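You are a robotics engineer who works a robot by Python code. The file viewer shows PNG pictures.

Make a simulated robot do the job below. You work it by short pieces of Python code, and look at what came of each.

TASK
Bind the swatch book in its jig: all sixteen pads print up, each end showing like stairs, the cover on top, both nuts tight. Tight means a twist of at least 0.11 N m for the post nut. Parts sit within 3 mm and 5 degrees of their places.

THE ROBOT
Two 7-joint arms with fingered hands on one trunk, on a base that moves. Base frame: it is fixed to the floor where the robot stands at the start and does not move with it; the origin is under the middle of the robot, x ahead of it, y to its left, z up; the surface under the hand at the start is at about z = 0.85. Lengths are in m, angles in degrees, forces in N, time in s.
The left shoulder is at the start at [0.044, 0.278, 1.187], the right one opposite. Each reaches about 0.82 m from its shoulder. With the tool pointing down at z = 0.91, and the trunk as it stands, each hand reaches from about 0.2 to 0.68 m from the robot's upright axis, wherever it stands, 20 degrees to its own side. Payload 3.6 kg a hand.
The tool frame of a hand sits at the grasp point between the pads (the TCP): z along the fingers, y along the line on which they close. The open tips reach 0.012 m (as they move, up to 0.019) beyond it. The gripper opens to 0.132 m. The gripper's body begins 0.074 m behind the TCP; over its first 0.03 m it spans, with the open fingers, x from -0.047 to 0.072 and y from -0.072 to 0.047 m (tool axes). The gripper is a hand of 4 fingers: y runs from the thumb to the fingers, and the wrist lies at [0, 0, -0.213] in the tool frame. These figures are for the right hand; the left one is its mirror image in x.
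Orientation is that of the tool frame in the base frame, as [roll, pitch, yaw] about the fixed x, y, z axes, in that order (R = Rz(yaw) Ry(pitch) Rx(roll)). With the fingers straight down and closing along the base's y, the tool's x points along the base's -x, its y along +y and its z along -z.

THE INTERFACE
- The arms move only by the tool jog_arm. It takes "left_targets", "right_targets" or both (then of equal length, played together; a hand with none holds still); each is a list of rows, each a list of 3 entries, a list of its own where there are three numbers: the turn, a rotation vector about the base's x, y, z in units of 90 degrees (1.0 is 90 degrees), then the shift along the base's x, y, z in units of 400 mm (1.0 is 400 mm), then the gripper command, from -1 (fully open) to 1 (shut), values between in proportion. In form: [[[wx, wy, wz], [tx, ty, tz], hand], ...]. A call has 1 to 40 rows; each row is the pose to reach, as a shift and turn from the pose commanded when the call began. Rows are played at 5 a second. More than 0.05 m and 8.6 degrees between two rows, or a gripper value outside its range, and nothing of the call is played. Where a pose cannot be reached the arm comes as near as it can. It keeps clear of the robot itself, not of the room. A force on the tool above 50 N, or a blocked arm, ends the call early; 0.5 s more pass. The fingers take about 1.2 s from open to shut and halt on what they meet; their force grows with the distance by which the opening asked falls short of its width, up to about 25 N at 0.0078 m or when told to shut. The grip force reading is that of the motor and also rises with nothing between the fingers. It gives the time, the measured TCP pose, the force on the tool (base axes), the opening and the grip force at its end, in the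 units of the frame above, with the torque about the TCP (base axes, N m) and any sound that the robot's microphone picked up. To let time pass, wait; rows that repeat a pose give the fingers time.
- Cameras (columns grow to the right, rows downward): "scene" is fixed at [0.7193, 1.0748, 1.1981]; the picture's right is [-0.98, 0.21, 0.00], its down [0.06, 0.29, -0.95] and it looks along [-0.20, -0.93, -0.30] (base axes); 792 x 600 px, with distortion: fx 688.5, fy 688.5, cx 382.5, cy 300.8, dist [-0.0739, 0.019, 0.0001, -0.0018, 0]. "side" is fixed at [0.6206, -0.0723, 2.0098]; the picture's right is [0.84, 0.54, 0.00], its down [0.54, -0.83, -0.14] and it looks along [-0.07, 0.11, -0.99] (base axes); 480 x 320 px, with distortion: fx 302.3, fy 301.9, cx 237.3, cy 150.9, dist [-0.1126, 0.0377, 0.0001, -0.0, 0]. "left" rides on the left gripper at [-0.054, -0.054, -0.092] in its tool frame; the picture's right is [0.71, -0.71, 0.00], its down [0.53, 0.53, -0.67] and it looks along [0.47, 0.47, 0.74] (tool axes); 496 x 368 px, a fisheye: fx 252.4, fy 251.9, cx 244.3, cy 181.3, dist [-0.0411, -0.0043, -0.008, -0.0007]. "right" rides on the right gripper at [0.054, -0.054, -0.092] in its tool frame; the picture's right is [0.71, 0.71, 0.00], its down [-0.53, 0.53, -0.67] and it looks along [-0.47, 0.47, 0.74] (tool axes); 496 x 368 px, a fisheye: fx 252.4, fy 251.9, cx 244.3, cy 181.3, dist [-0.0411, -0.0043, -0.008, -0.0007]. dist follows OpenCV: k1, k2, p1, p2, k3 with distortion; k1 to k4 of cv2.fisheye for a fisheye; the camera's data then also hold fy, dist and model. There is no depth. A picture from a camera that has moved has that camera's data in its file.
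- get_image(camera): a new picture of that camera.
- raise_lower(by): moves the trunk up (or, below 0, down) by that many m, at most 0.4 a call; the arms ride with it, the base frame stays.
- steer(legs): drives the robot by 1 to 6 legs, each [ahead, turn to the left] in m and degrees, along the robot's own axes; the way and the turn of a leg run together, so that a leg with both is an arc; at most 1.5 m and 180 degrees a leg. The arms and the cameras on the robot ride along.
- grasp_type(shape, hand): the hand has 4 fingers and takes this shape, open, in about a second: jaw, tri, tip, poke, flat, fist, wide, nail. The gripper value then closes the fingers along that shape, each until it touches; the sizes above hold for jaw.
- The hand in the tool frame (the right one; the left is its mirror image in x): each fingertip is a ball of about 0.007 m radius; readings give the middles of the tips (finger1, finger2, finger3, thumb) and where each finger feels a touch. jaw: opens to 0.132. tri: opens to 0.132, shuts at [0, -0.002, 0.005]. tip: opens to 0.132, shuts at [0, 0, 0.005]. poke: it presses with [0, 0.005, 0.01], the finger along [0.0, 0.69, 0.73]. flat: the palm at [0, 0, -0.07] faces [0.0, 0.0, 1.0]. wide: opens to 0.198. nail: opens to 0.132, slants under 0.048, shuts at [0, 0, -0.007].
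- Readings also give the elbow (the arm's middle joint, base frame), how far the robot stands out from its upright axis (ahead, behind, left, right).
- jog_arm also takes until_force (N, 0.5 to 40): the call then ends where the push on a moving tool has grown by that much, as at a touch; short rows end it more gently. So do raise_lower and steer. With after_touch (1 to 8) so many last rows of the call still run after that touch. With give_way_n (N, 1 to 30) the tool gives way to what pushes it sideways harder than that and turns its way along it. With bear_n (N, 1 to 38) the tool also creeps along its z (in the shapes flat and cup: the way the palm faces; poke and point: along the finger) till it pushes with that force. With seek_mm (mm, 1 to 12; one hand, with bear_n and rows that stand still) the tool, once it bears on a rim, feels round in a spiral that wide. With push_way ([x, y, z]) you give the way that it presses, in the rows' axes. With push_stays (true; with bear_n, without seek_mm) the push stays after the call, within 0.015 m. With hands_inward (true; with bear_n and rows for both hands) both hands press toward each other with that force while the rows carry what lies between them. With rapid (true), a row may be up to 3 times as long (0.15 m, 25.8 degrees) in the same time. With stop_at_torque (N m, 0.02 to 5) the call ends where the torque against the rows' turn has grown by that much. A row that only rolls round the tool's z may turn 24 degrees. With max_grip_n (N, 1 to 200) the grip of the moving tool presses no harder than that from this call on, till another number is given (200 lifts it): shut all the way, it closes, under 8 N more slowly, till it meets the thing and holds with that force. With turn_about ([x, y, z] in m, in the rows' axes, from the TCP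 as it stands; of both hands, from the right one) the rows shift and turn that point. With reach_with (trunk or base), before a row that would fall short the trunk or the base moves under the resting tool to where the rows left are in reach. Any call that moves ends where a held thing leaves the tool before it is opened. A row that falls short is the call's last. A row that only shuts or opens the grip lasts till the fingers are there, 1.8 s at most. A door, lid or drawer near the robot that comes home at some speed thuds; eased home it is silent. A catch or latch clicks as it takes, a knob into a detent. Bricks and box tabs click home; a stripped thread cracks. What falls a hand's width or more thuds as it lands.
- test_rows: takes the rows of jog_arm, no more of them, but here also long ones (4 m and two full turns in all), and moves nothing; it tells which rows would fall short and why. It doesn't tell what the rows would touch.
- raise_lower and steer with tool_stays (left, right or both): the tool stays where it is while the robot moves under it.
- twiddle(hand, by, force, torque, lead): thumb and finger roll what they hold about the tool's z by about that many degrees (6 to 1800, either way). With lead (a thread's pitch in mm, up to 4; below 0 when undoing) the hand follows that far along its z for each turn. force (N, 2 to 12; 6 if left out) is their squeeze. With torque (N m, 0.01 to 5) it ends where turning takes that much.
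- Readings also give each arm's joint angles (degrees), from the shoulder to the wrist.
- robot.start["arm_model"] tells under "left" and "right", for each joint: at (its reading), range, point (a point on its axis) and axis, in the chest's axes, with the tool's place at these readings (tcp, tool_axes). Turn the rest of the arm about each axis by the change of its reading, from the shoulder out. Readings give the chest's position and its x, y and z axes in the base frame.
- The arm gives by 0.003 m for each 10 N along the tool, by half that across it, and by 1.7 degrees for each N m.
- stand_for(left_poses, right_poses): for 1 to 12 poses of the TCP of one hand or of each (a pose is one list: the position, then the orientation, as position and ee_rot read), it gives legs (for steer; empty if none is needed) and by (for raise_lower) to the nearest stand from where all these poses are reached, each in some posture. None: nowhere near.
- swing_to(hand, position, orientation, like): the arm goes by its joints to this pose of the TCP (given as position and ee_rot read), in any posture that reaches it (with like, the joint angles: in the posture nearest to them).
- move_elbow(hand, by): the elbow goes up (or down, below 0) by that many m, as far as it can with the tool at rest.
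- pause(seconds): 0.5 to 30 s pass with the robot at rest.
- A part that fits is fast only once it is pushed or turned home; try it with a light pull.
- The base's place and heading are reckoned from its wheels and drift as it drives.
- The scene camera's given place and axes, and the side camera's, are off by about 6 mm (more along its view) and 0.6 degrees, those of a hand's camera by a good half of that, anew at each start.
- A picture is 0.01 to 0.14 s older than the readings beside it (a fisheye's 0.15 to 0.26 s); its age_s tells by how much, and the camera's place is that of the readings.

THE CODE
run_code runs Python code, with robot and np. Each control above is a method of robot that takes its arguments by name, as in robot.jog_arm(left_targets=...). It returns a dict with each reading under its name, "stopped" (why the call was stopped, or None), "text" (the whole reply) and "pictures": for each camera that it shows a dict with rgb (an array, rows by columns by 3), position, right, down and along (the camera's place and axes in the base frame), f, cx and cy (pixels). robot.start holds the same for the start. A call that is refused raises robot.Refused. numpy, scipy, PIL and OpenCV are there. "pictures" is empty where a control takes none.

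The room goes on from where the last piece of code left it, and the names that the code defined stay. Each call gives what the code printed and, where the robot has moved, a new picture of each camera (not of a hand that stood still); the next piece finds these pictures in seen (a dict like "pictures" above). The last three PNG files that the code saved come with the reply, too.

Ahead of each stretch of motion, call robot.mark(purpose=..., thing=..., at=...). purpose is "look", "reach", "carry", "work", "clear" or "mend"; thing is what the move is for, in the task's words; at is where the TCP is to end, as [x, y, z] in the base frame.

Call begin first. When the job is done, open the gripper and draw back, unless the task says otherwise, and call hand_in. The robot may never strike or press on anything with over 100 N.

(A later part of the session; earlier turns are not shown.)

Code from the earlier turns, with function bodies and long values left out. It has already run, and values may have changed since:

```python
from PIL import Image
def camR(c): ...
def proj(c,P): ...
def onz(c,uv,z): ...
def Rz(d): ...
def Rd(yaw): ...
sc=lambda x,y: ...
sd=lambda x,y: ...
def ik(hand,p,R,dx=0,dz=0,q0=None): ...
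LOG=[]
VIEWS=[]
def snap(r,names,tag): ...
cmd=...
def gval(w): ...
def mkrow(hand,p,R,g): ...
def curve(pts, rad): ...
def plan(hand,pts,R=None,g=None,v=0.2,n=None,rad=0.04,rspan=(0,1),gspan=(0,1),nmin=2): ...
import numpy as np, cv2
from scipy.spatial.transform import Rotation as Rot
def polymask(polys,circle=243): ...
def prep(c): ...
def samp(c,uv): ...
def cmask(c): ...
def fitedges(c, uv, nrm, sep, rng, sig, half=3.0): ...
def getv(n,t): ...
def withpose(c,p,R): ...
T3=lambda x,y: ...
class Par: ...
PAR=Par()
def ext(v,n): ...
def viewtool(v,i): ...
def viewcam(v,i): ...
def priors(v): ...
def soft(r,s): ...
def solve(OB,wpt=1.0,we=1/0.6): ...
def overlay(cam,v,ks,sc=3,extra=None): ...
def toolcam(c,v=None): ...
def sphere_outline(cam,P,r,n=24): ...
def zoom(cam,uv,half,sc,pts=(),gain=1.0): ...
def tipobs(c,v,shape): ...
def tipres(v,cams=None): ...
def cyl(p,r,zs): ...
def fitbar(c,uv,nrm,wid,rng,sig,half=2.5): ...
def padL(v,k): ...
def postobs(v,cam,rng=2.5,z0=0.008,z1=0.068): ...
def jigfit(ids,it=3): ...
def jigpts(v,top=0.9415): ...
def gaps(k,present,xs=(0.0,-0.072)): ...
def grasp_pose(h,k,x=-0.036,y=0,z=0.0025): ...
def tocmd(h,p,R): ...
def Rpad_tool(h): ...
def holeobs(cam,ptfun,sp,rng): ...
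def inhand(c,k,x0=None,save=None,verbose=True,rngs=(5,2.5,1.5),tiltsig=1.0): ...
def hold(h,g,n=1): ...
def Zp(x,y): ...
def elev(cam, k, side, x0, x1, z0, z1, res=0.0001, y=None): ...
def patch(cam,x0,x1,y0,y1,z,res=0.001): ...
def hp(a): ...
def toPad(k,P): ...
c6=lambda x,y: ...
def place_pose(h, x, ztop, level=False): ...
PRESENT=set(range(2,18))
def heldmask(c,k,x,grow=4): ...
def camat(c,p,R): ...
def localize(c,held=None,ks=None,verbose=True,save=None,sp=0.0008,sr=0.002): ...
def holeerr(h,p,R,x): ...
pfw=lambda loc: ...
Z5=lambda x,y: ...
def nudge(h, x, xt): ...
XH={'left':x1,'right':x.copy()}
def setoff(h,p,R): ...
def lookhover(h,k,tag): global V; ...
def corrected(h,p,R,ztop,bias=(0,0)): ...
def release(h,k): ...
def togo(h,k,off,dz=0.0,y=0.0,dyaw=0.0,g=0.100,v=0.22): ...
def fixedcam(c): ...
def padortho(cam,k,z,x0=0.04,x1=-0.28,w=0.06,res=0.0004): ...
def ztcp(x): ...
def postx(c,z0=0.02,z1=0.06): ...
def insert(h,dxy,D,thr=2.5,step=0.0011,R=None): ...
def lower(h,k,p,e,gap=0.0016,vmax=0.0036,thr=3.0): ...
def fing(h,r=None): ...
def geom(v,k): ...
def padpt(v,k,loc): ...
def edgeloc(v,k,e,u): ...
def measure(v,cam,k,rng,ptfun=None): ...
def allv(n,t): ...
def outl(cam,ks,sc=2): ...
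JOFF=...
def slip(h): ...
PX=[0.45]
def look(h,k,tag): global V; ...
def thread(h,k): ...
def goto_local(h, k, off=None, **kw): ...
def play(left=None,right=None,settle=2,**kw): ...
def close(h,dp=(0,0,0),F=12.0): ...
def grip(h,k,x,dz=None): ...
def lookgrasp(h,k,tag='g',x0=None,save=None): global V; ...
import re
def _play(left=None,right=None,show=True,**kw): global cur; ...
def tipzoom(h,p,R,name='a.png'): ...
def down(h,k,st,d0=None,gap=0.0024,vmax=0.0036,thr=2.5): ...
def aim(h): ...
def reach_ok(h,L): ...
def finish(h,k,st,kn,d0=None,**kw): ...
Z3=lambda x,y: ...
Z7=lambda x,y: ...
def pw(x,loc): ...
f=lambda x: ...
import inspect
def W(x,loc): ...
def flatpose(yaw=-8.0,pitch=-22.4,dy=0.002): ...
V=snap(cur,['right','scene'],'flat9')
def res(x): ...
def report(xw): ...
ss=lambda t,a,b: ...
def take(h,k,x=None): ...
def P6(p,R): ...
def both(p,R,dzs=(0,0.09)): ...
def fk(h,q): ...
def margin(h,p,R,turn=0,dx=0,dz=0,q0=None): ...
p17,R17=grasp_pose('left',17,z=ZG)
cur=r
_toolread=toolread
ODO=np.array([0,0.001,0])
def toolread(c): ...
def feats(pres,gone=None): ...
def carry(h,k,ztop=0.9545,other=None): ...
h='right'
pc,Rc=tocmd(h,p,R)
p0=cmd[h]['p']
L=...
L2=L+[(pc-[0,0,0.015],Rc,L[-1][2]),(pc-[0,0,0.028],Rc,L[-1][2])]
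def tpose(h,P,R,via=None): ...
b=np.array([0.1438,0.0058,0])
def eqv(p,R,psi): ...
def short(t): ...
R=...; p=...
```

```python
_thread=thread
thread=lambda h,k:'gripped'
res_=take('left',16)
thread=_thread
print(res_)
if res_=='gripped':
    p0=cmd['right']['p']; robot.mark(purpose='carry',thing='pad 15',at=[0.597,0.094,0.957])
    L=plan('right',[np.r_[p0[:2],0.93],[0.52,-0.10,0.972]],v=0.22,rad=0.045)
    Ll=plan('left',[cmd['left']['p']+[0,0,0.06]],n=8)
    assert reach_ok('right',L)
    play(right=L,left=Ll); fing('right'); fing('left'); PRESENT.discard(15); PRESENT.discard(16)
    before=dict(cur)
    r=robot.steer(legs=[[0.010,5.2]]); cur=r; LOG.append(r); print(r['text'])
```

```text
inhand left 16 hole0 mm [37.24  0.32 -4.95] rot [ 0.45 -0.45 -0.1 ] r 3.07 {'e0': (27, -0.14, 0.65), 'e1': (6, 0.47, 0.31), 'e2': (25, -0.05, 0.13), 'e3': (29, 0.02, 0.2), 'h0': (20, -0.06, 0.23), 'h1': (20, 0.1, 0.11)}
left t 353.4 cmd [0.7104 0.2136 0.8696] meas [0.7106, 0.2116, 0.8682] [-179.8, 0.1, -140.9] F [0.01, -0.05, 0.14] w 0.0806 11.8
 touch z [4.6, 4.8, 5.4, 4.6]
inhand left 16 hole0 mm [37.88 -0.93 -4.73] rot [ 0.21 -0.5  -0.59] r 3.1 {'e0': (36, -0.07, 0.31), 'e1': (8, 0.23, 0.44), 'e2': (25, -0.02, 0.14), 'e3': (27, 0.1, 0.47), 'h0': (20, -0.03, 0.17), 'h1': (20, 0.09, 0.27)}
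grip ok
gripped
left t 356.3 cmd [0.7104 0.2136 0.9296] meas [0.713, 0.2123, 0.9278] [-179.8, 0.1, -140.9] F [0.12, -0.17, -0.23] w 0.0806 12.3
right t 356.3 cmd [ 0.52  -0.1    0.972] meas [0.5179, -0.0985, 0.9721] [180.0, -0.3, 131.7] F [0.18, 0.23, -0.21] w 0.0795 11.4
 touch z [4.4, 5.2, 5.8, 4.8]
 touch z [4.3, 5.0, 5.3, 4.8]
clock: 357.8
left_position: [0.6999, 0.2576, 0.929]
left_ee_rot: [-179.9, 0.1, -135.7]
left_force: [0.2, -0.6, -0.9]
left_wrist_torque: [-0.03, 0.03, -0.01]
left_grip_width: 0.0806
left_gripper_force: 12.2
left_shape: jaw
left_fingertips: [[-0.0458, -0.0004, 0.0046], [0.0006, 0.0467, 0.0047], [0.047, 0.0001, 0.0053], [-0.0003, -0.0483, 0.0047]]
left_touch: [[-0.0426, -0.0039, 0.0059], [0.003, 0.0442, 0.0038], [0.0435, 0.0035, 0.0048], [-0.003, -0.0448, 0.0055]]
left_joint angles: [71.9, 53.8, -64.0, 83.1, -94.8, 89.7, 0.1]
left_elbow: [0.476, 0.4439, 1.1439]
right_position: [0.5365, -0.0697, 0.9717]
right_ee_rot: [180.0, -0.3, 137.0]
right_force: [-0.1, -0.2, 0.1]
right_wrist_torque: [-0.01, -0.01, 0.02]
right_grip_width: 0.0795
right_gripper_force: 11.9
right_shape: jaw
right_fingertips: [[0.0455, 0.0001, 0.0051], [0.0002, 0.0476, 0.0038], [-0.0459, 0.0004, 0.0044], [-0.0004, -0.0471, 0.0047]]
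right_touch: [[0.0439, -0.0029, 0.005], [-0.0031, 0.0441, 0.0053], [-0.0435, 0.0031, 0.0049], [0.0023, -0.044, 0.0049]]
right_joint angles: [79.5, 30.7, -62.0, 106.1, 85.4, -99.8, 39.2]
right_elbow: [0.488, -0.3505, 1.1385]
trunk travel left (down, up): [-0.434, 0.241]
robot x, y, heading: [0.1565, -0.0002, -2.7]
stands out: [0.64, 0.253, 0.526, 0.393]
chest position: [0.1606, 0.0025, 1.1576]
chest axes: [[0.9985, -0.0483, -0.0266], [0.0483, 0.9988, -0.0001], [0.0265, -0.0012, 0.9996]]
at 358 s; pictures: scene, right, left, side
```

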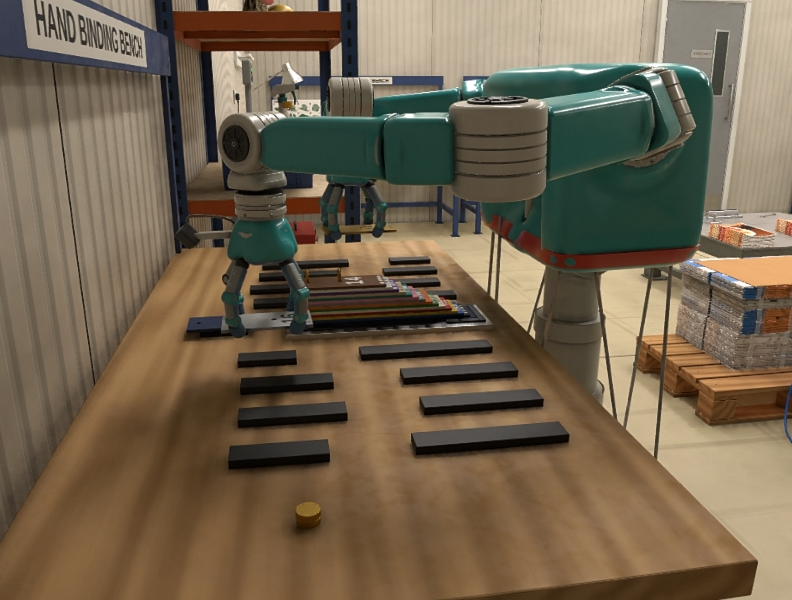

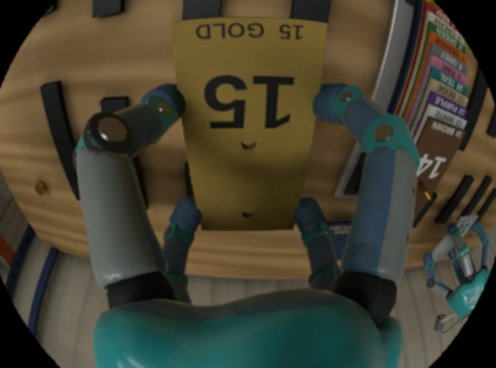

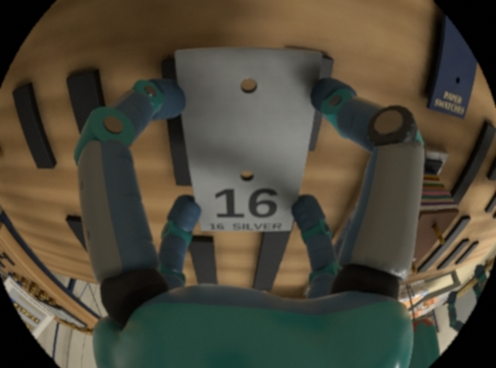

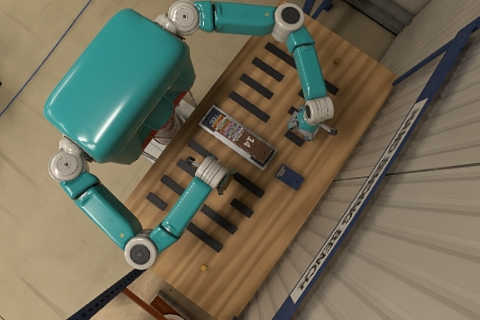

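```python
for c in VIEWS:
    if not c.get('pre'): c['odo']=ODO.copy()
def toolread(c):
    p,R=_toolread(c); return (p if c.get('pre') else p+c.get('odo',ODO)),R
V2=snap(cur,['left','right'],'t2')
def feats(pres,gone=None): return sorted(pres)+[100+k for k in range(1,18) if k not in pres and k!=gone and k not in(14,15,16)]+[200]
pb,Rb=localize(V2['left'],held=(16,XH['left']),ks=feats(PRESENT),sp=0.003,sr=0.003,save='a.png')
pc,Rc=localize(V2['right'],held=(15,XH['right']),ks=[k for k in feats(PRESENT) if k!=200],sp=0.003,sr=0.003,save='b.png')
print(PRESENT)
```

```text
loc left [0.7005 0.2587 0.929 ] [ 179.94    0.07 -135.36] vs reading [ 0.68 -0.25  1.19] [0.09 0.14 0.29] n 123 med 0.23 sd [0.75 0.38 0.17]
loc right [ 0.536  -0.0694  0.971 ] [179.93  -0.33 137.05] vs reading [-0.05 -1.24 -0.15] [ 0.07 -0.03  0.07] n 60 med 0.23 sd [0.59 0.43 0.34]
{17}
at 358 s; pictures: a.png, b.png
```

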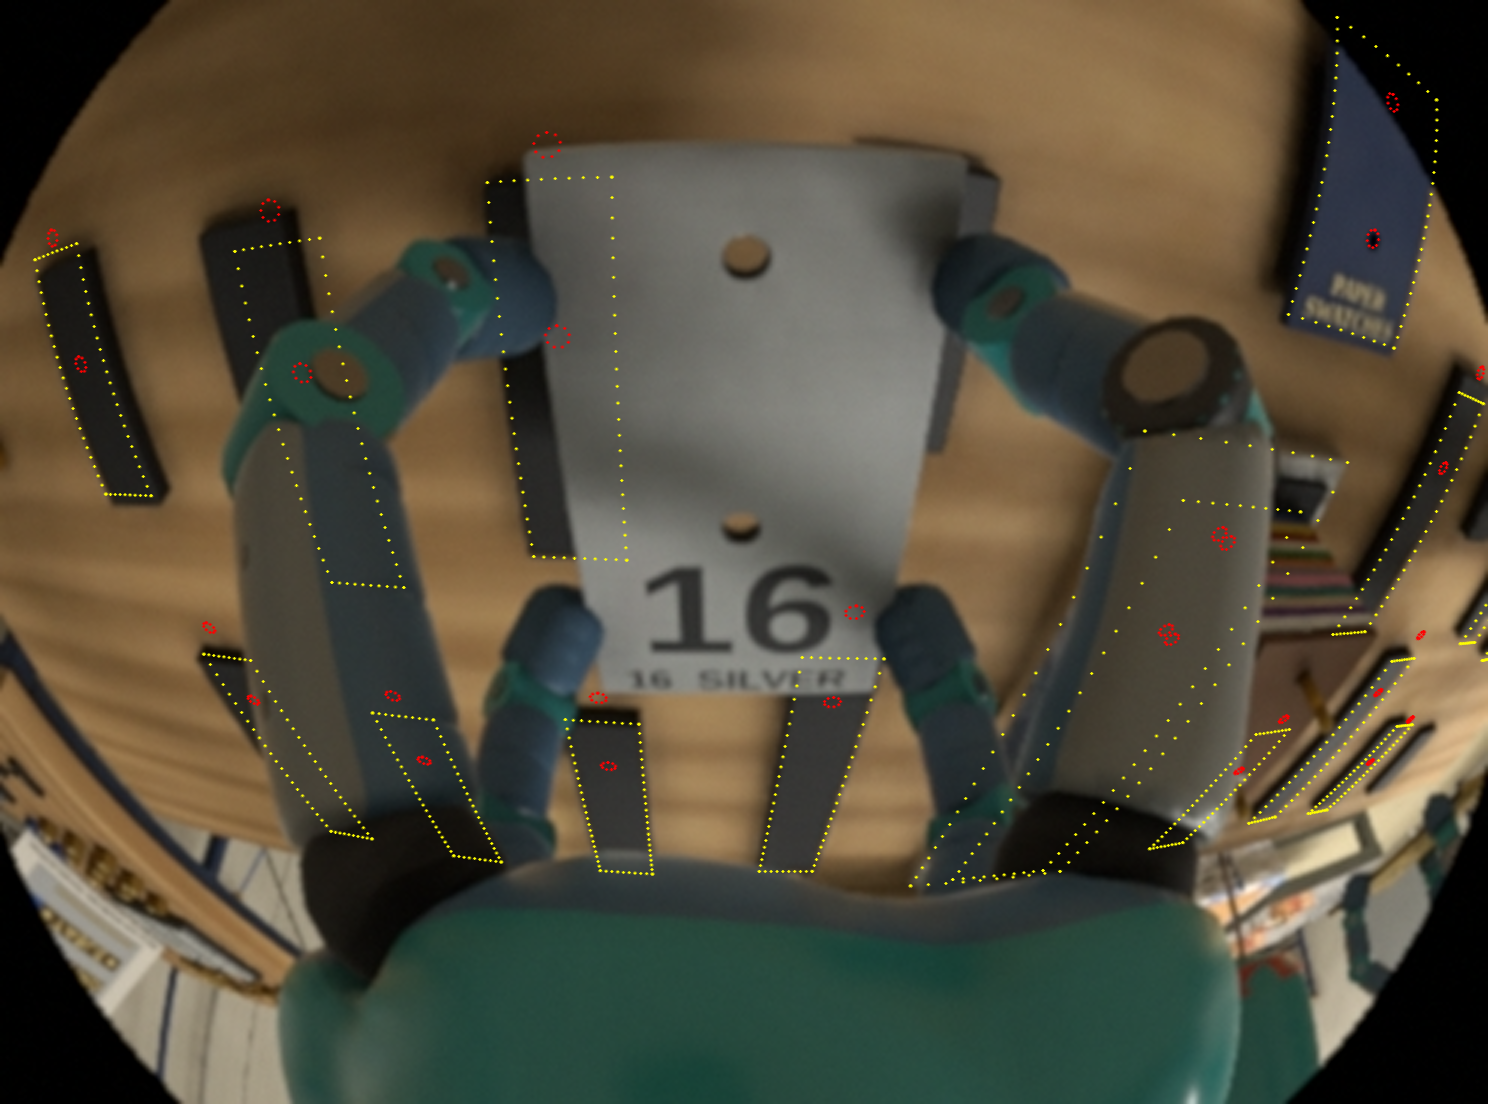

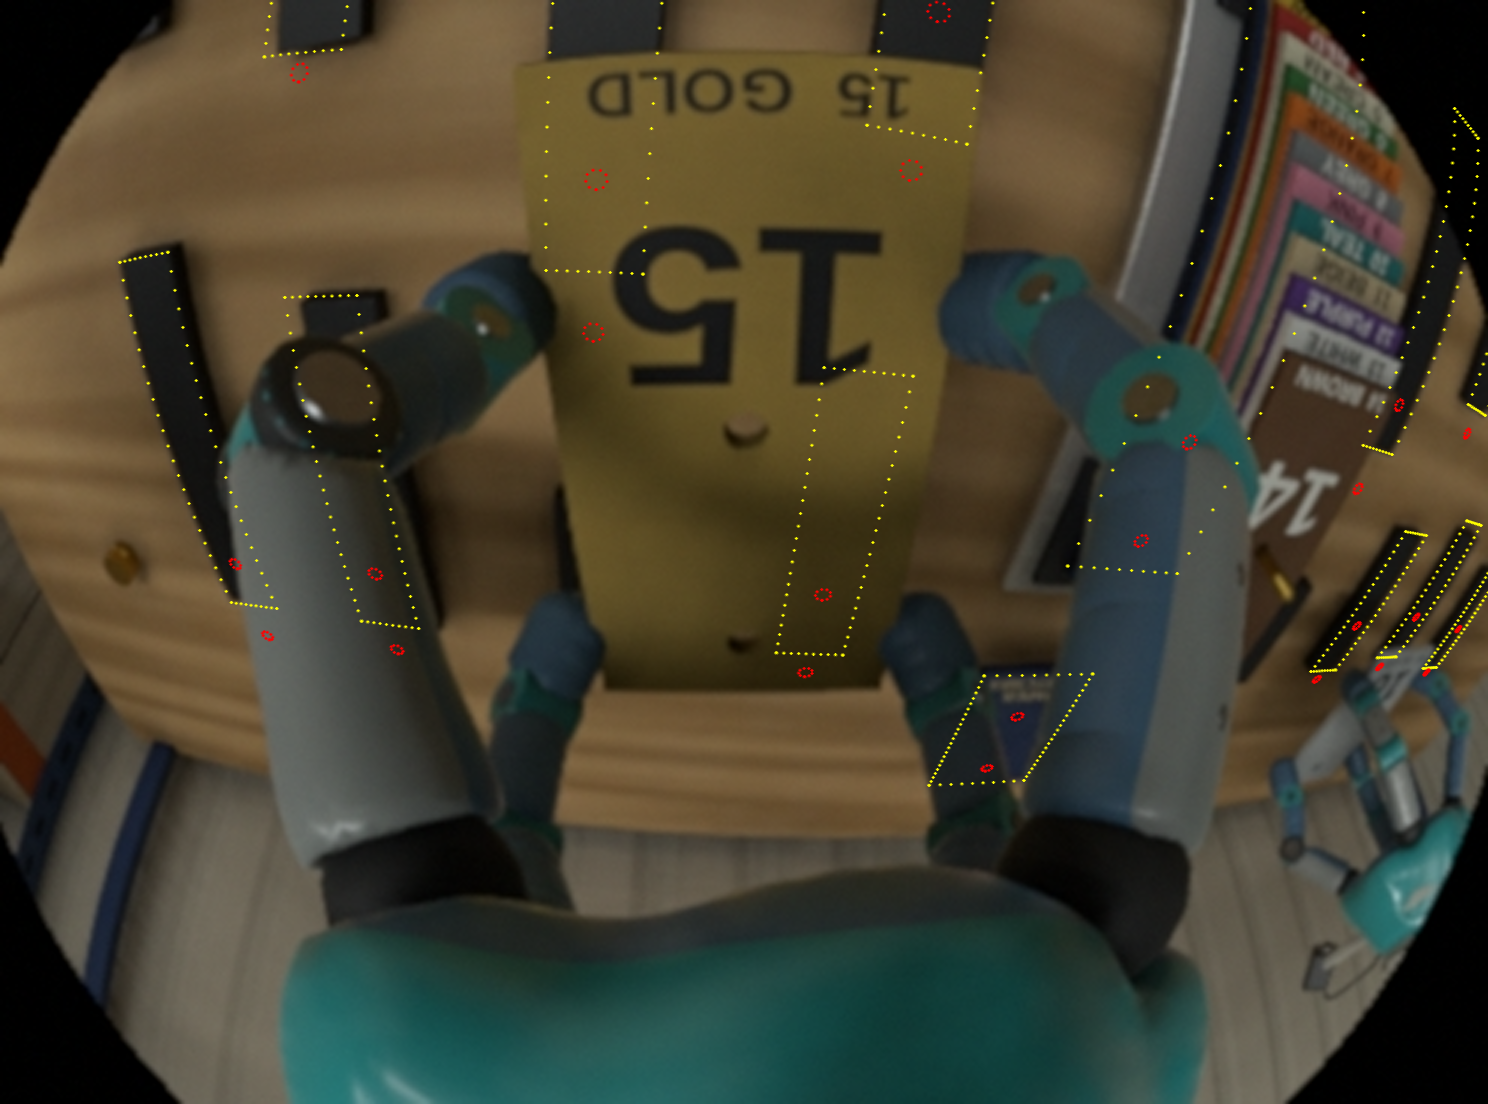

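```python
dO=np.array([0.0004,0.0004,0])-ODO; ODO=ODO+dO
for h in('left','right'):
    off=cmd[h]['p']-np.array(before[h+'_position'])
    cmd[h]=dict(p=np.array(cur[h+'_position'])+Rz(5.27)@off,R=Rz(5.27)@cmd[h]['R'],g=cmd[h]['g'])
    JOFF[h][0]=JOFF[h][0]+dO; print(h,cmd[h]['p'],Rot.from_matrix(cmd[h]['R']).as_euler('xyz',degrees=True),JOFF[h])
_carry2=carry
def carry_short(h,k,ztop=0.9545,other=None):
    p,R=place_pose(h,XH[h],ztop); pc,Rc=tocmd(h,p,R); p0=cmd[h]['p']
    robot.mark(purpose='carry',thing='pad %d'%k if k<17 else 'cover',at=[float(a) for a in pc])
    via=[np.r_[p0[:2],0.974]] if p0[2]<0.96 else []
    L=plan(h,via+[np.r_[pc[:2],0.974],pc],Rc,v=0.2,rad=([0.04] if via else [])+[0.014],rspan=(0.1,0.8))
    assert reach_ok(h,L)
    r=play(**{h:L}); fing(h); return r
carry=carry_short
st=thread('right',15)
```

```text
left [0.6972 0.2587 0.9308] [-180.        0.     -136.1064] [array([ 0.0013, -0.001 , -0.0019]), array([0.    , 0.    , 0.0011])]
right [ 0.5387 -0.071   0.9716] [180.     0.   136.72] [array([-0.0014,  0.0023, -0.0015]), array([0.    , 0.    , 0.0009])]
right t 360.1 cmd [0.5971 0.0941 0.9573] meas [0.5953, 0.0957, 0.9571] [179.9, -0.1, 131.5] F [-0.12, 0.18, -0.04] w 0.0794 11.8
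 touch z [4.7, 4.3, 4.8, 4.4]
loc right [0.5955 0.0964 0.9565] [-179.98   -0.18  131.6 ] vs reading [-0.77 -0.24 -0.04] [-0.01  0.09  0.07] n 65 med 0.22 sd [0.52 0.36 0.35]
holes minus posts mm [[-0.15, 0.17], [-0.15, 0.04]] top z [0.9521 0.9525]
 print moved px [0.18 0.67] 0.994
right t 362.6 cmd [0.5976 0.0942 0.9504] meas [0.5962, 0.0975, 0.9501] [179.9, -0.1, 131.5] F [-0.2, 0.0, 1.7] w 0.0794 12.1
STOPPED stopped in row 10 (right hand): the force on the tool changed by as much as
loc right [0.5943 0.097  0.9494] [-179.95   -0.1   131.55] vs reading [-1.29 -0.18 -0.23] [-0.05  0.01  0.1 ] n 79 med 0.12 sd [0.42 0.3  0.3 ]
holes minus posts mm [[-1.35, 0.72], [-1.35, 0.63]] top z [0.945  0.9453]
 print moved px [0.14 0.85] 0.994
CHECK
at 363 s; pictures: scene, right, side, a.png
```

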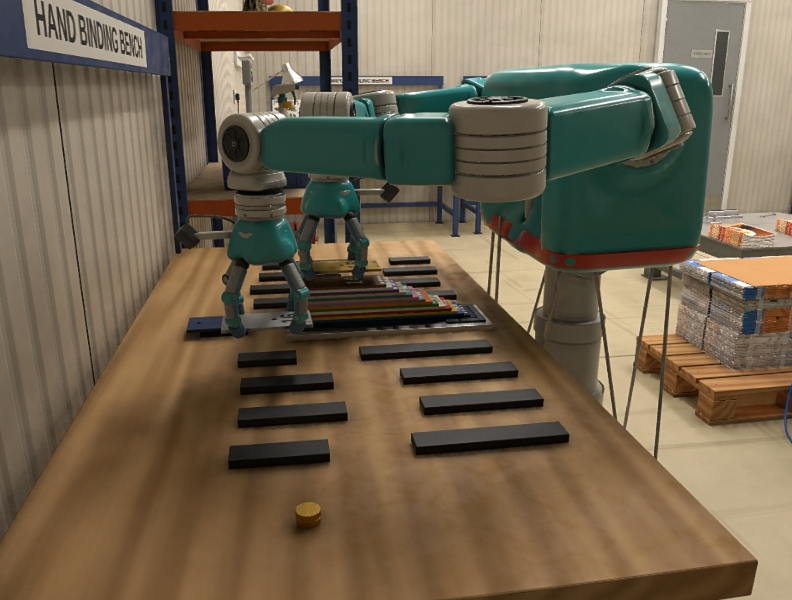

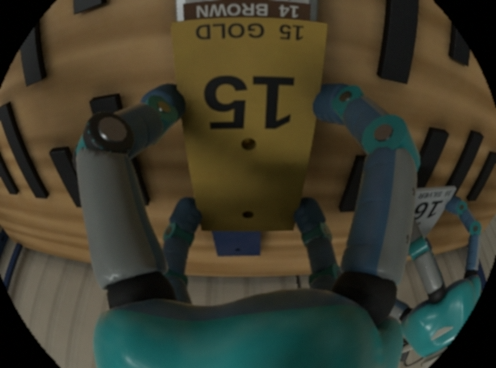

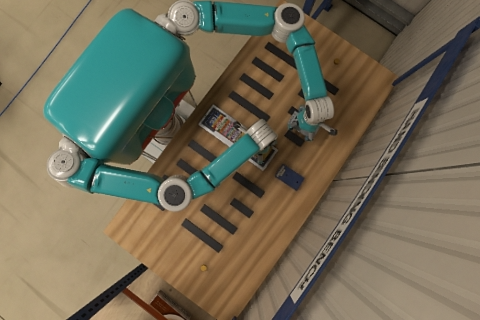

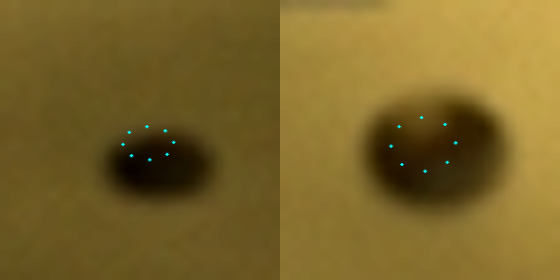

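```python
ims=[]
for c in [getv('right','h15') if False else [q for q in VIEWS if q['name']=='right' and q['tag']==t][i] for t,i in (('i14',0),('i14',-1),('h15',-1),('i15',-1))]:
    row=[]
    for uv in ((248,212),(248,142)):
        a=zoom(c,uv,12,12,[],1.0).astype(float); a=np.clip((a/ (70 if '14' in c['tag'] else 110))**0.8*255,0,255).astype(np.uint8); row.append(a)
    ims.append(np.vstack(row[::-1]))
Image.fromarray(np.hstack(ims)).save('a.png')
cs=fixedcam(V['scene']); Pp=padpt(PAR.v,0,[[0,0,0],[-0.0482,0,0]]); Pp[:,2]=0.935
Image.fromarray(zoom(cs,proj(cs,Pp.mean(0))[0],40,12,[(Pp,(0,255,255))],1.8)).save('b.png')
```

```text
at 363 s; pictures: a.png, b.png
```

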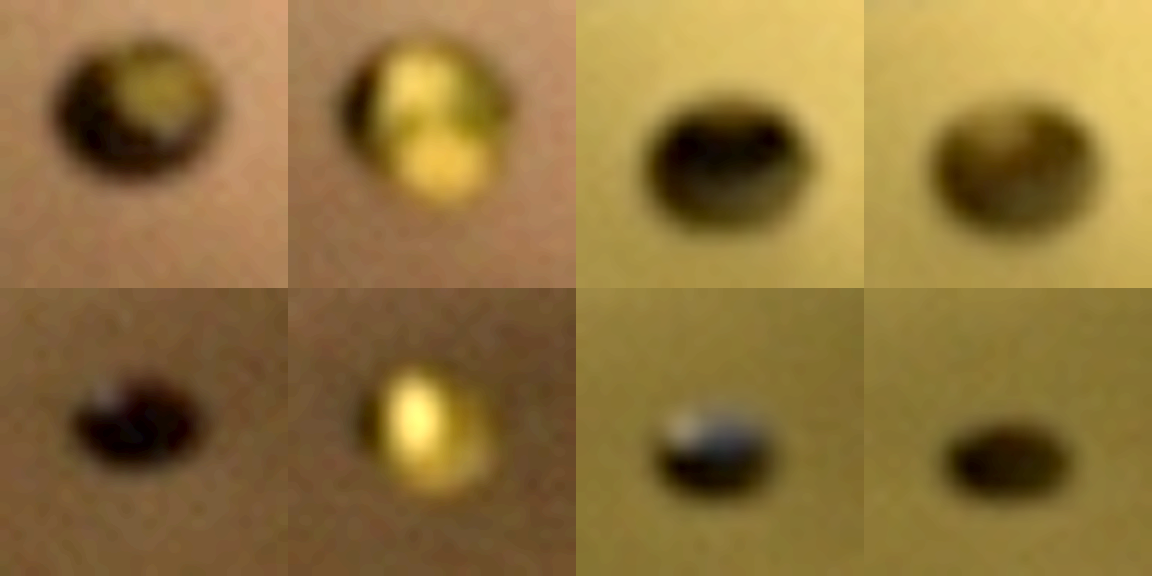

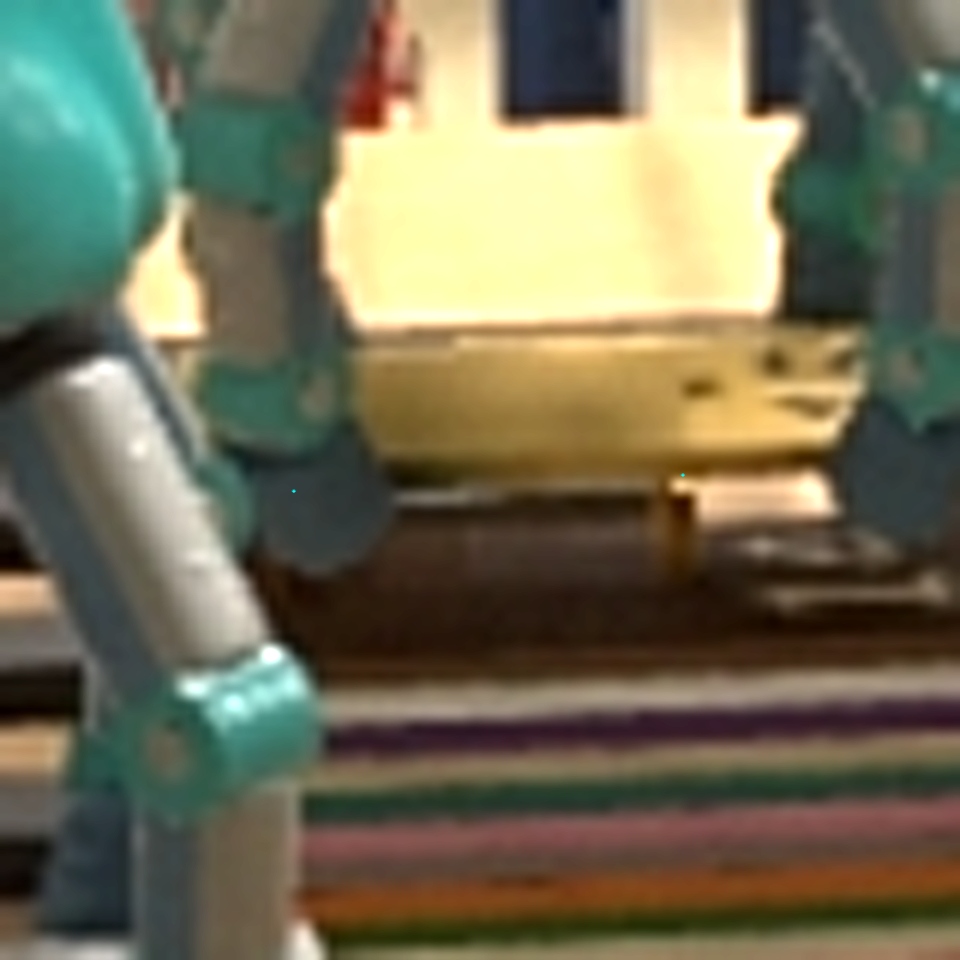

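```python
h='right'; k=15; c=cmd[h]
robot.mark(purpose='carry',thing='pad 15',at=[0.5999,0.094,0.931])
r=play(right=[(c['p']+[0.0006,0,0.0012],c['R'],c['g']),(c['p']+[0.0021,-0.0002,0.0010],c['R'],c['g'])],settle=2)
p,R,e,Ph,sl=look(h,k,'j')
def holeview(c,uvs,top=110):
    return np.vstack([np.clip((zoom(c,uv,12,12,[],1.0).astype(float)/top)**0.8*255,0,255).astype(np.uint8) for uv in uvs])
cs=fixedcam(V['scene'])
Image.fromarray(np.hstack([holeview(V['right'],((248,142),(248,212))),zoom(cs,proj(cs,Pp[1])[0],24,12,[(Pp,(0,255,255)),(Ph,(255,0,0))],1.8)])).save('a.png')
```

```text
right t 363.9 cmd [0.5997 0.094  0.9514] meas [0.5975, 0.0957, 0.9511] [179.9, -0.2, 131.5] F [0.13, 0.17, 0.15] w 0.0794 11.9
loc right [0.5961 0.0968 0.9502] [179.96  -0.18 131.62] vs reading [-1.12 -0.28 -0.15] [-0.05  0.02  0.1 ] n 82 med 0.13 sd [0.37 0.29 0.32]
holes minus posts mm [[0.4, 0.56], [0.39, 0.41]] top z [0.9458 0.9462]
 print moved px [0.11 0.66] 0.994
at 364 s; pictures: scene, side, a.png
```

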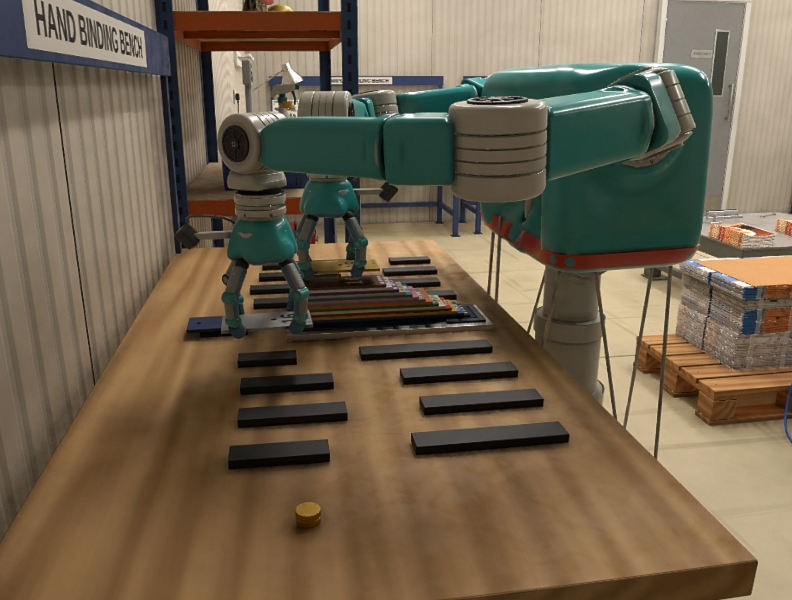

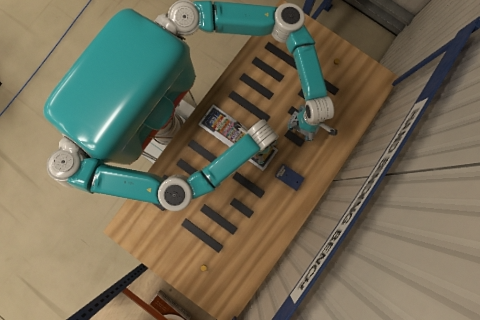

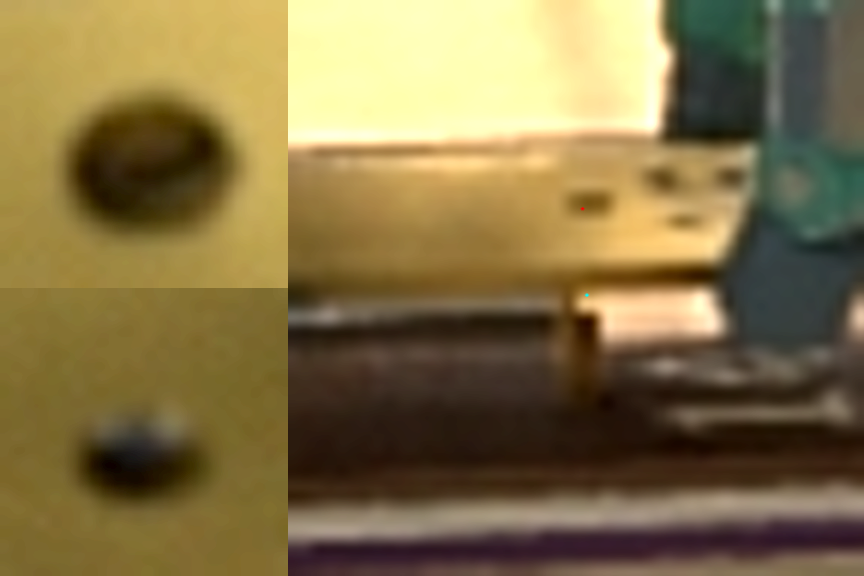

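```python
r=insert(h,np.array([0.0008,-0.0003]),0.9460-0.9405,step=0.001)
p,R,e,Ph,sl=look(h,k,'i'); st=(p,R,e,Ph)
cs=fixedcam(V['scene'])
Image.fromarray(np.hstack([holeview(V['right'],((248,142),(248,212))),zoom(cs,proj(cs,Pp[1])[0],24,12,[(Pp,(0,255,255)),(Ph,(255,0,0))],1.8)])).save('b.png'); tipzoom(h,p,R)
```

```text
right t 366.2 cmd [0.6005 0.0937 0.9459] meas [0.5976, 0.0964, 0.9453] [179.9, -0.1, 131.5] F [-0.23, -0.2, -0.28] w 0.0794 12.0
loc right [0.5967 0.0965 0.9451] [179.97  -0.17 131.61] vs reading [-0.98  0.51  0.06] [0.02 0.03 0.1 ] n 79 med 0.13 sd [0.33 0.28 0.3 ]
holes minus posts mm [[1.04, 0.26], [1.03, 0.12]] top z [0.9407 0.941 ]
 print moved px [0.14 0.66] 0.994
at 366 s; pictures: scene, right, side, b.png, a.png
```

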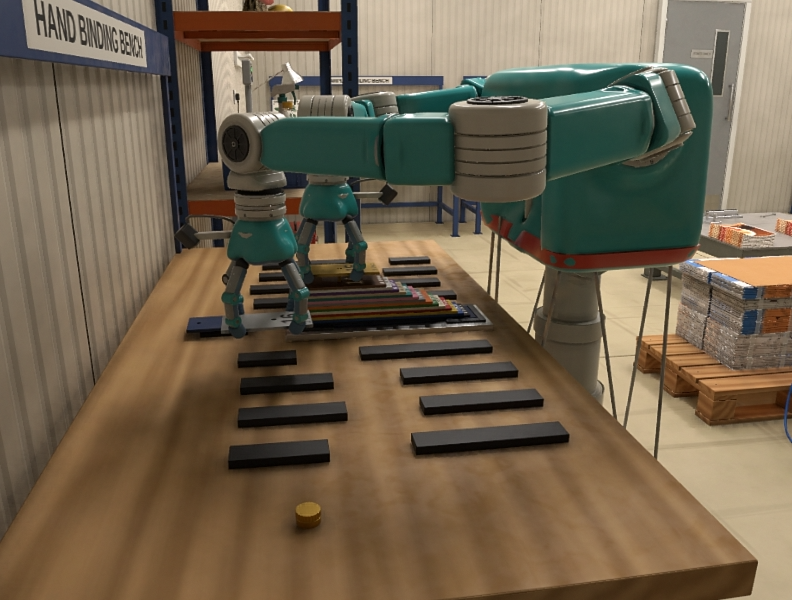

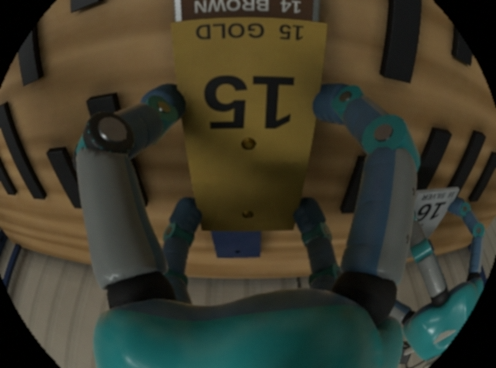

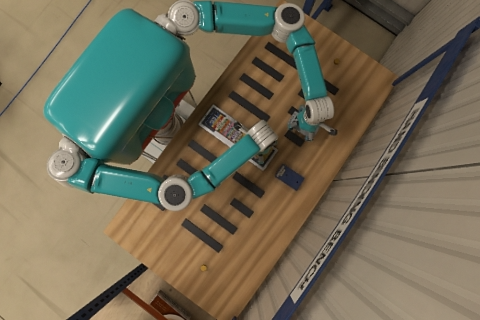

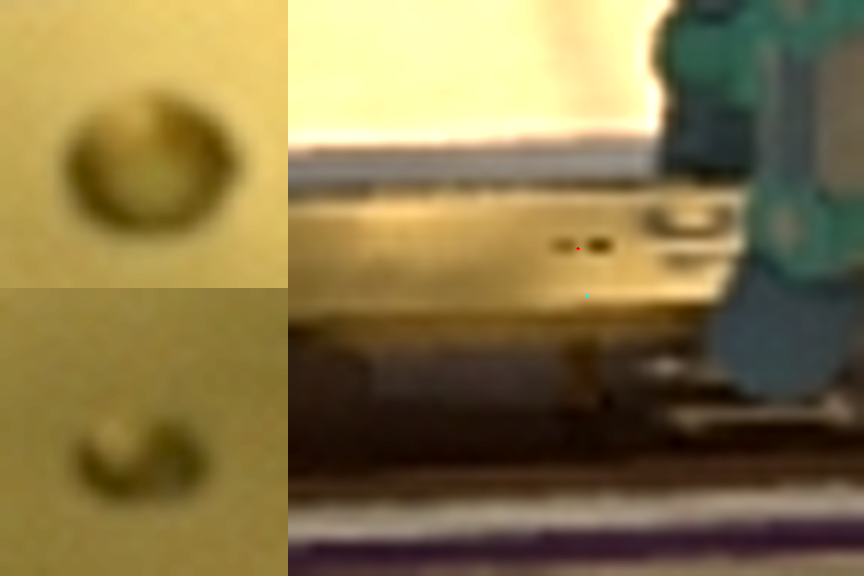

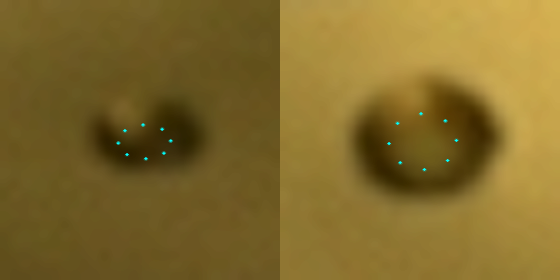

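```python
PX[0]=1.0
robot.mark(purpose='carry',thing='pad 15',at=[0.6003,0.0937,0.931])
ok,s2=down('right',15,st,d0=(-0.15,-0.1)); print(ok)
VF=snap(cur,['scene','side'],'nuts'); cs=fixedcam(VF['scene']); cd=fixedcam(VF['side'])
NL=np.array([0.683,0.583,0.848]); NR=np.array([0.669,-0.382,0.848])
def cyl(P,r=0.010,hh=0.014,n=16):
    th=np.arange(n)*2*np.pi/n; return np.vstack([P+np.stack([r*np.cos(th),r*np.sin(th),0*th+z],1) for z in (0,hh)])
Image.fromarray(np.vstack([np.hstack([zoom(c,proj(c,P+[0,0,0.007])[0],hf,sc,[(cyl(P),(0,255,255))],1.3) for P in (NL,NR)]) for c,hf,sc in ((cs,25,10),(cd,10,25))])).save('a.png')
```

```text
right t 370.1 cmd [0.6004 0.0936 0.9308] meas [0.5984, 0.0949, 0.9293] [179.9, -0.1, 131.5] F [0.2, -0.4, 1.4] w 0.0788 12.1
 touch z [5.2, 5.4, 5.6, 5.4]
loc right [0.5973 0.0956 0.9298] [179.93  -0.19 131.63] vs reading [-1.21  0.04  0.16] [0.06 0.03 0.16] n 85 med 0.13 sd [0.37 0.26 0.32]
holes minus posts mm [[1.57, -0.57], [1.56, -0.73]] top z [0.9254 0.9258]
 print moved px [0.07 0.69] 0.993
 gap mm 2.2 off [-3.1  2.1 -1. ]
True
at 370 s; pictures: scene, right, side, a.png
```

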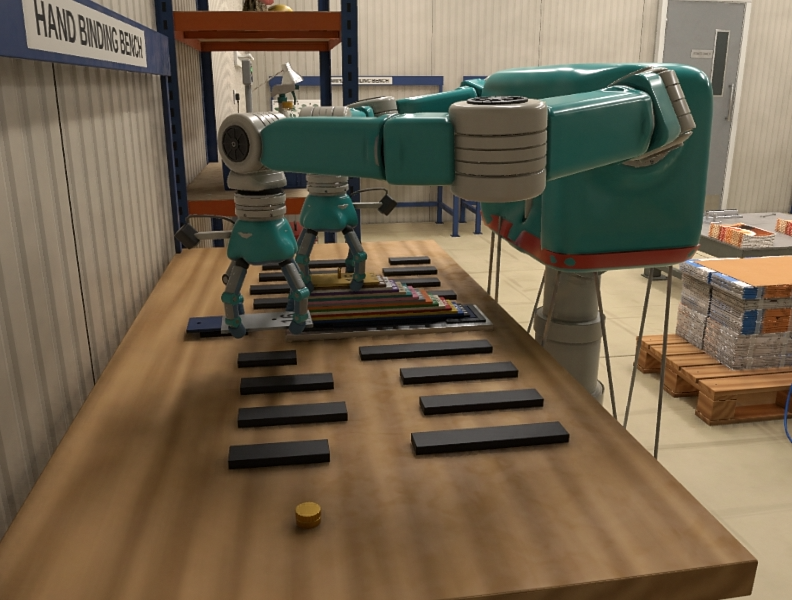

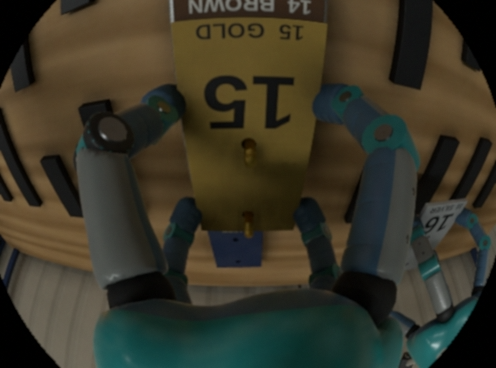

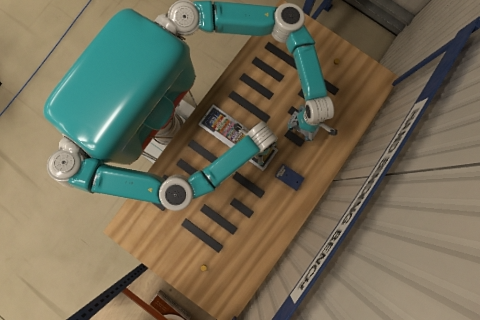

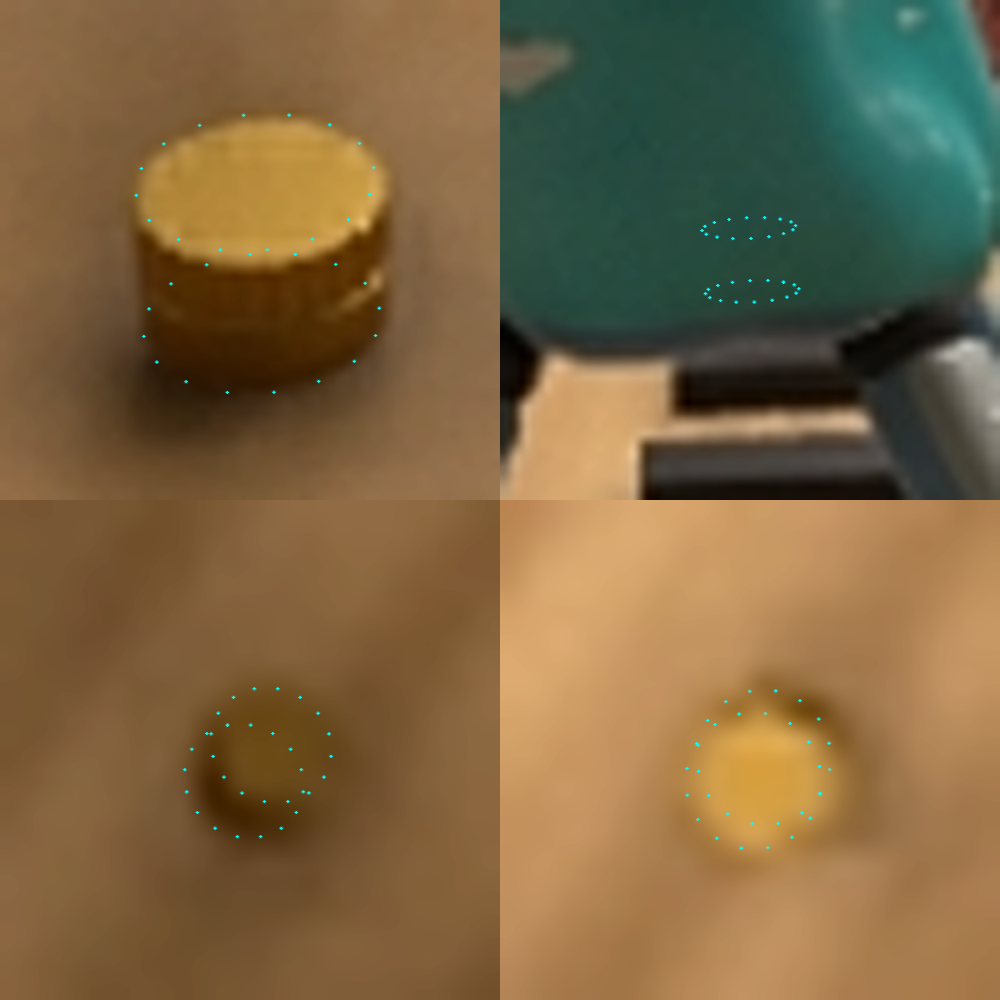

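```python
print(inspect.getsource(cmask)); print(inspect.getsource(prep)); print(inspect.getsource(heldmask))
sel=[]
for c in VIEWS:
    if c['name'] not in('left','right'): continue
    p,R=toolread(c); cam=camat(c,p,R)
    for nm,P in (('L',NL),('R',NR)):
        d=np.linalg.norm(cam['position']-P); q=(P-cam['position'])@camR(cam).T; ang=np.degrees(np.arccos(q[2]/d)); uv=proj(cam,P+[0,0,0.006])[0]
        if ang<58 and 8<uv[0]<488 and 8<uv[1]<360 and d<0.45: sel.append((nm,round(d,3),c['name'],c['tag'],uv.round(0).tolist(),cam))
for nm in 'LR':
    ss_=sorted([s for s in sel if s[0]==nm],key=lambda s:s[1]); seen_=set(); ims=[]
    for s in ss_:
        key=tuple(np.round(s[5]['position'],2))
        if key in seen_: continue
        seen_.add(key); print(s[:5]); P=NL if nm=='L' else NR
        ims.append(zoom(s[5],s[4],20,7,[(cyl(P,0.011,0.012),(0,255,255))],1.6))
        if len(ims)==8: break
    while len(ims)<8: ims.append(ims[0]*0)
    Image.fromarray(np.vstack([np.hstack(ims[:4]),np.hstack(ims[4:])])).save(nm+'.png')
```

```text
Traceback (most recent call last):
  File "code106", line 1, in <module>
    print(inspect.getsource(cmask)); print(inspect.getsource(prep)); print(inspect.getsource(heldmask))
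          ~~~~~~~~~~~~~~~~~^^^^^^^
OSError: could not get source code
at 370 s; pictures: none, as the robot has not moved
```

```python
sel=[]
for c in VIEWS:
    if c['name'] not in('left','right'): continue
    p,R=toolread(c); cam=camat(c,p,R)
    for nm,P in (('L',NL),('R',NR)):
        d=np.linalg.norm(cam['position']-P); q=(P-cam['position'])@camR(cam).T; ang=np.degrees(np.arccos(q[2]/d)); uv=proj(cam,P+[0,0,0.006])[0]
        if ang<58 and 8<uv[0]<488 and 8<uv[1]<360 and d<0.45: sel.append((nm,round(d,3),c['name'],c['tag'],uv.round(0).tolist(),cam))
SEL={}
for nm in 'LR':
    ss_=sorted([s for s in sel if s[0]==nm],key=lambda s:s[1]); seen_=set(); ims=[]; SEL[nm]=[]
    for s in ss_:
        key=tuple(np.round(s[5]['position'],2))
        if key in seen_: continue
        seen_.add(key); print(s[:5]); P=NL if nm=='L' else NR; SEL[nm].append(s)
        ims.append(zoom(s[5],s[4],20,7,[(cyl(P,0.011,0.012),(0,255,255))],1.6))
        if len(ims)==8: break
    while len(ims)<8: ims.append(ims[0]*0)
    Image.fromarray(np.vstack([np.hstack(ims[:4]),np.hstack(ims[4:])])).save(nm+'.png')
```

```text
('L', np.float64(0.195), 'left', 'g13', [97.0, 212.0])
('L', np.float64(0.255), 'left', 'g10', [19.0, 194.0])
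('L', np.float64(0.263), 'left', 'p10', [26.0, 182.0])
('R', np.float64(0.158), 'right', 'm2b', [96.0, 160.0])
('R', np.float64(0.174), 'right', 'pre2', [106.0, 148.0])
('R', np.float64(0.216), 'right', 'g5', [27.0, 172.0])
('R', np.float64(0.226), 'right', 'm2', [140.0, 101.0])
('R', np.float64(0.239), 'right', 'hover1', [138.0, 100.0])
('R', np.float64(0.369), 'right', 'g3', [48.0, 262.0])
('R', np.float64(0.383), 'right', 'g15', [181.0, 317.0])
('R', np.float64(0.388), 'right', 'g12', [146.0, 309.0])
at 370 s; pictures: L.png, R.png
```

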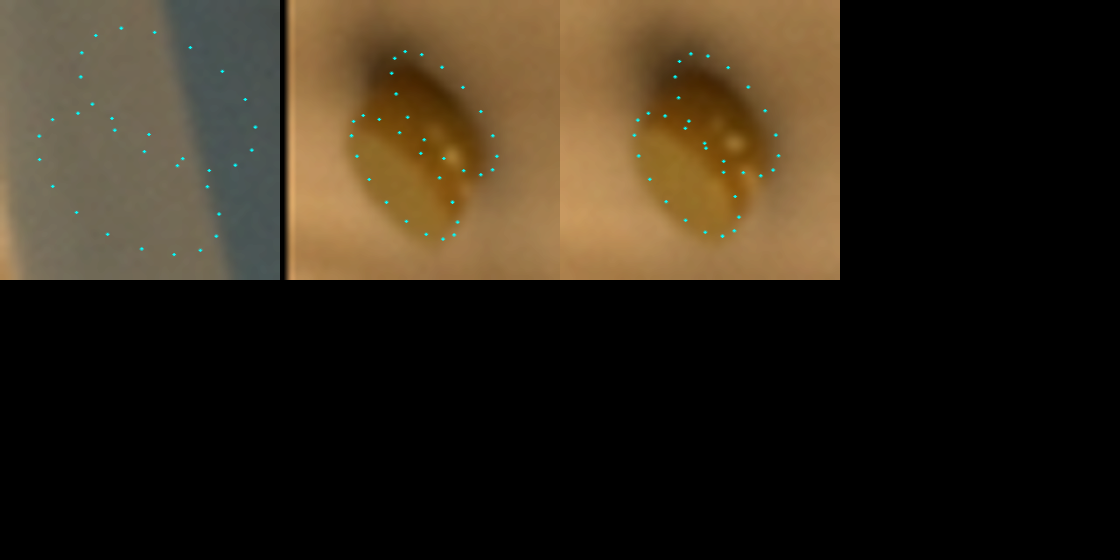

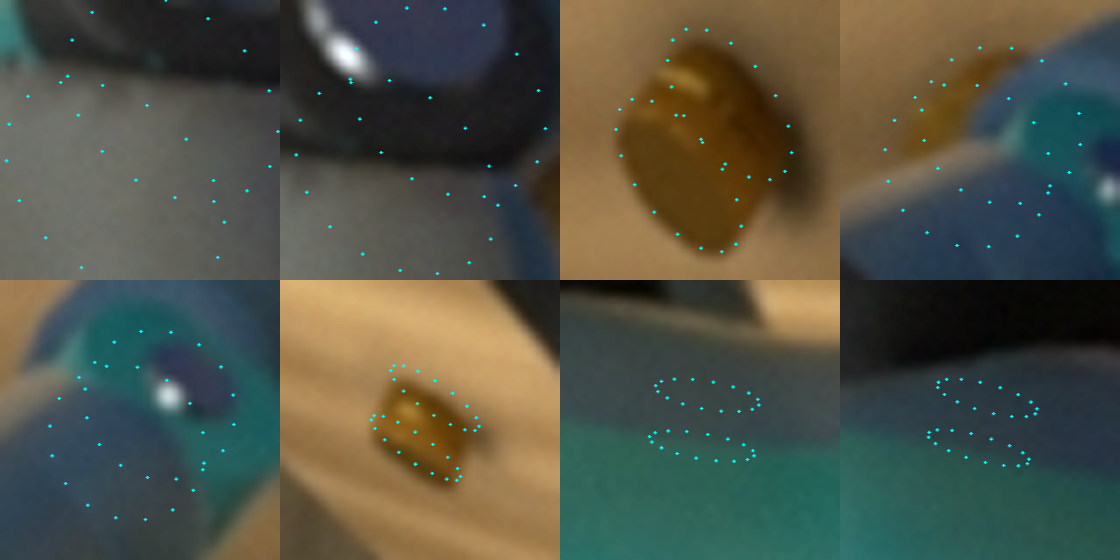

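```python
Image.fromarray(cv2.resize(VF['side']['rgb'][200:320,60:300],None,fx=5,fy=5,interpolation=cv2.INTER_CUBIC)).save('a.png')
print('upright foot',onz(cd,(146,266),0.0),'bench corners',onz(cd,(107,230),0.848),onz(cd,(215,317),0.848))
for z in (0.3,0.6,0.9,1.2): print(z,onz(cd,(110,290),z),onz(cd,(80,315),z))
print(cur['right_joint angles'],cur["right joints allow a turn about the tool's z of"])
h='right'; p0=cmd[h]['p']; pN=np.array([0.669,-0.382,0.890])
Lr=plan(h,[np.r_[p0[:2],0.984],np.r_[pN[:2],0.96],pN],Rd(-93.4),gval(0.046),v=0.22,rad=[0.024,0.06],rspan=(0.15,0.97),gspan=(0.35,0.7))
print(len(Lr),robot.test_rows(right_targets=[mkrow(h,*x) for x in Lr])['text'])
print(Rot.from_matrix(Lr[len(Lr)//2][1]).as_euler('xyz',degrees=True))
```

```text
upright foot [[ 0.3885 -0.81    0.    ]] bench corners [[ 0.2857 -0.4705  0.848 ]] [[ 0.8066 -0.5142  0.848 ]]
0.3 [[ 0.3263 -0.925   0.3   ]] [[ 0.2598 -1.1389  0.3   ]]
0.6 [[ 0.3784 -0.775   0.6   ]] [[ 0.3235 -0.9513  0.6   ]]
0.9 [[ 0.4304 -0.6251  0.9   ]] [[ 0.3873 -0.7636  0.9   ]]
1.2 [[ 0.4824 -0.4751  1.2   ]] [[ 0.451 -0.576  1.2  ]]
[88.9, -1.8, -66.1, 56.7, 78.8, -92.5, 29.6] [140.0, -200.0]
31 every row is in reach
right fingertips at the last pose, as now bent (base frame): [[0.664, -0.426, 0.884], [0.621, -0.378, 0.884], [0.669, -0.334, 0.884], [0.713, -0.383, 0.884]]
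[-180.        0.     -171.8153]
at 370 s; pictures: scene, side, a.png
```

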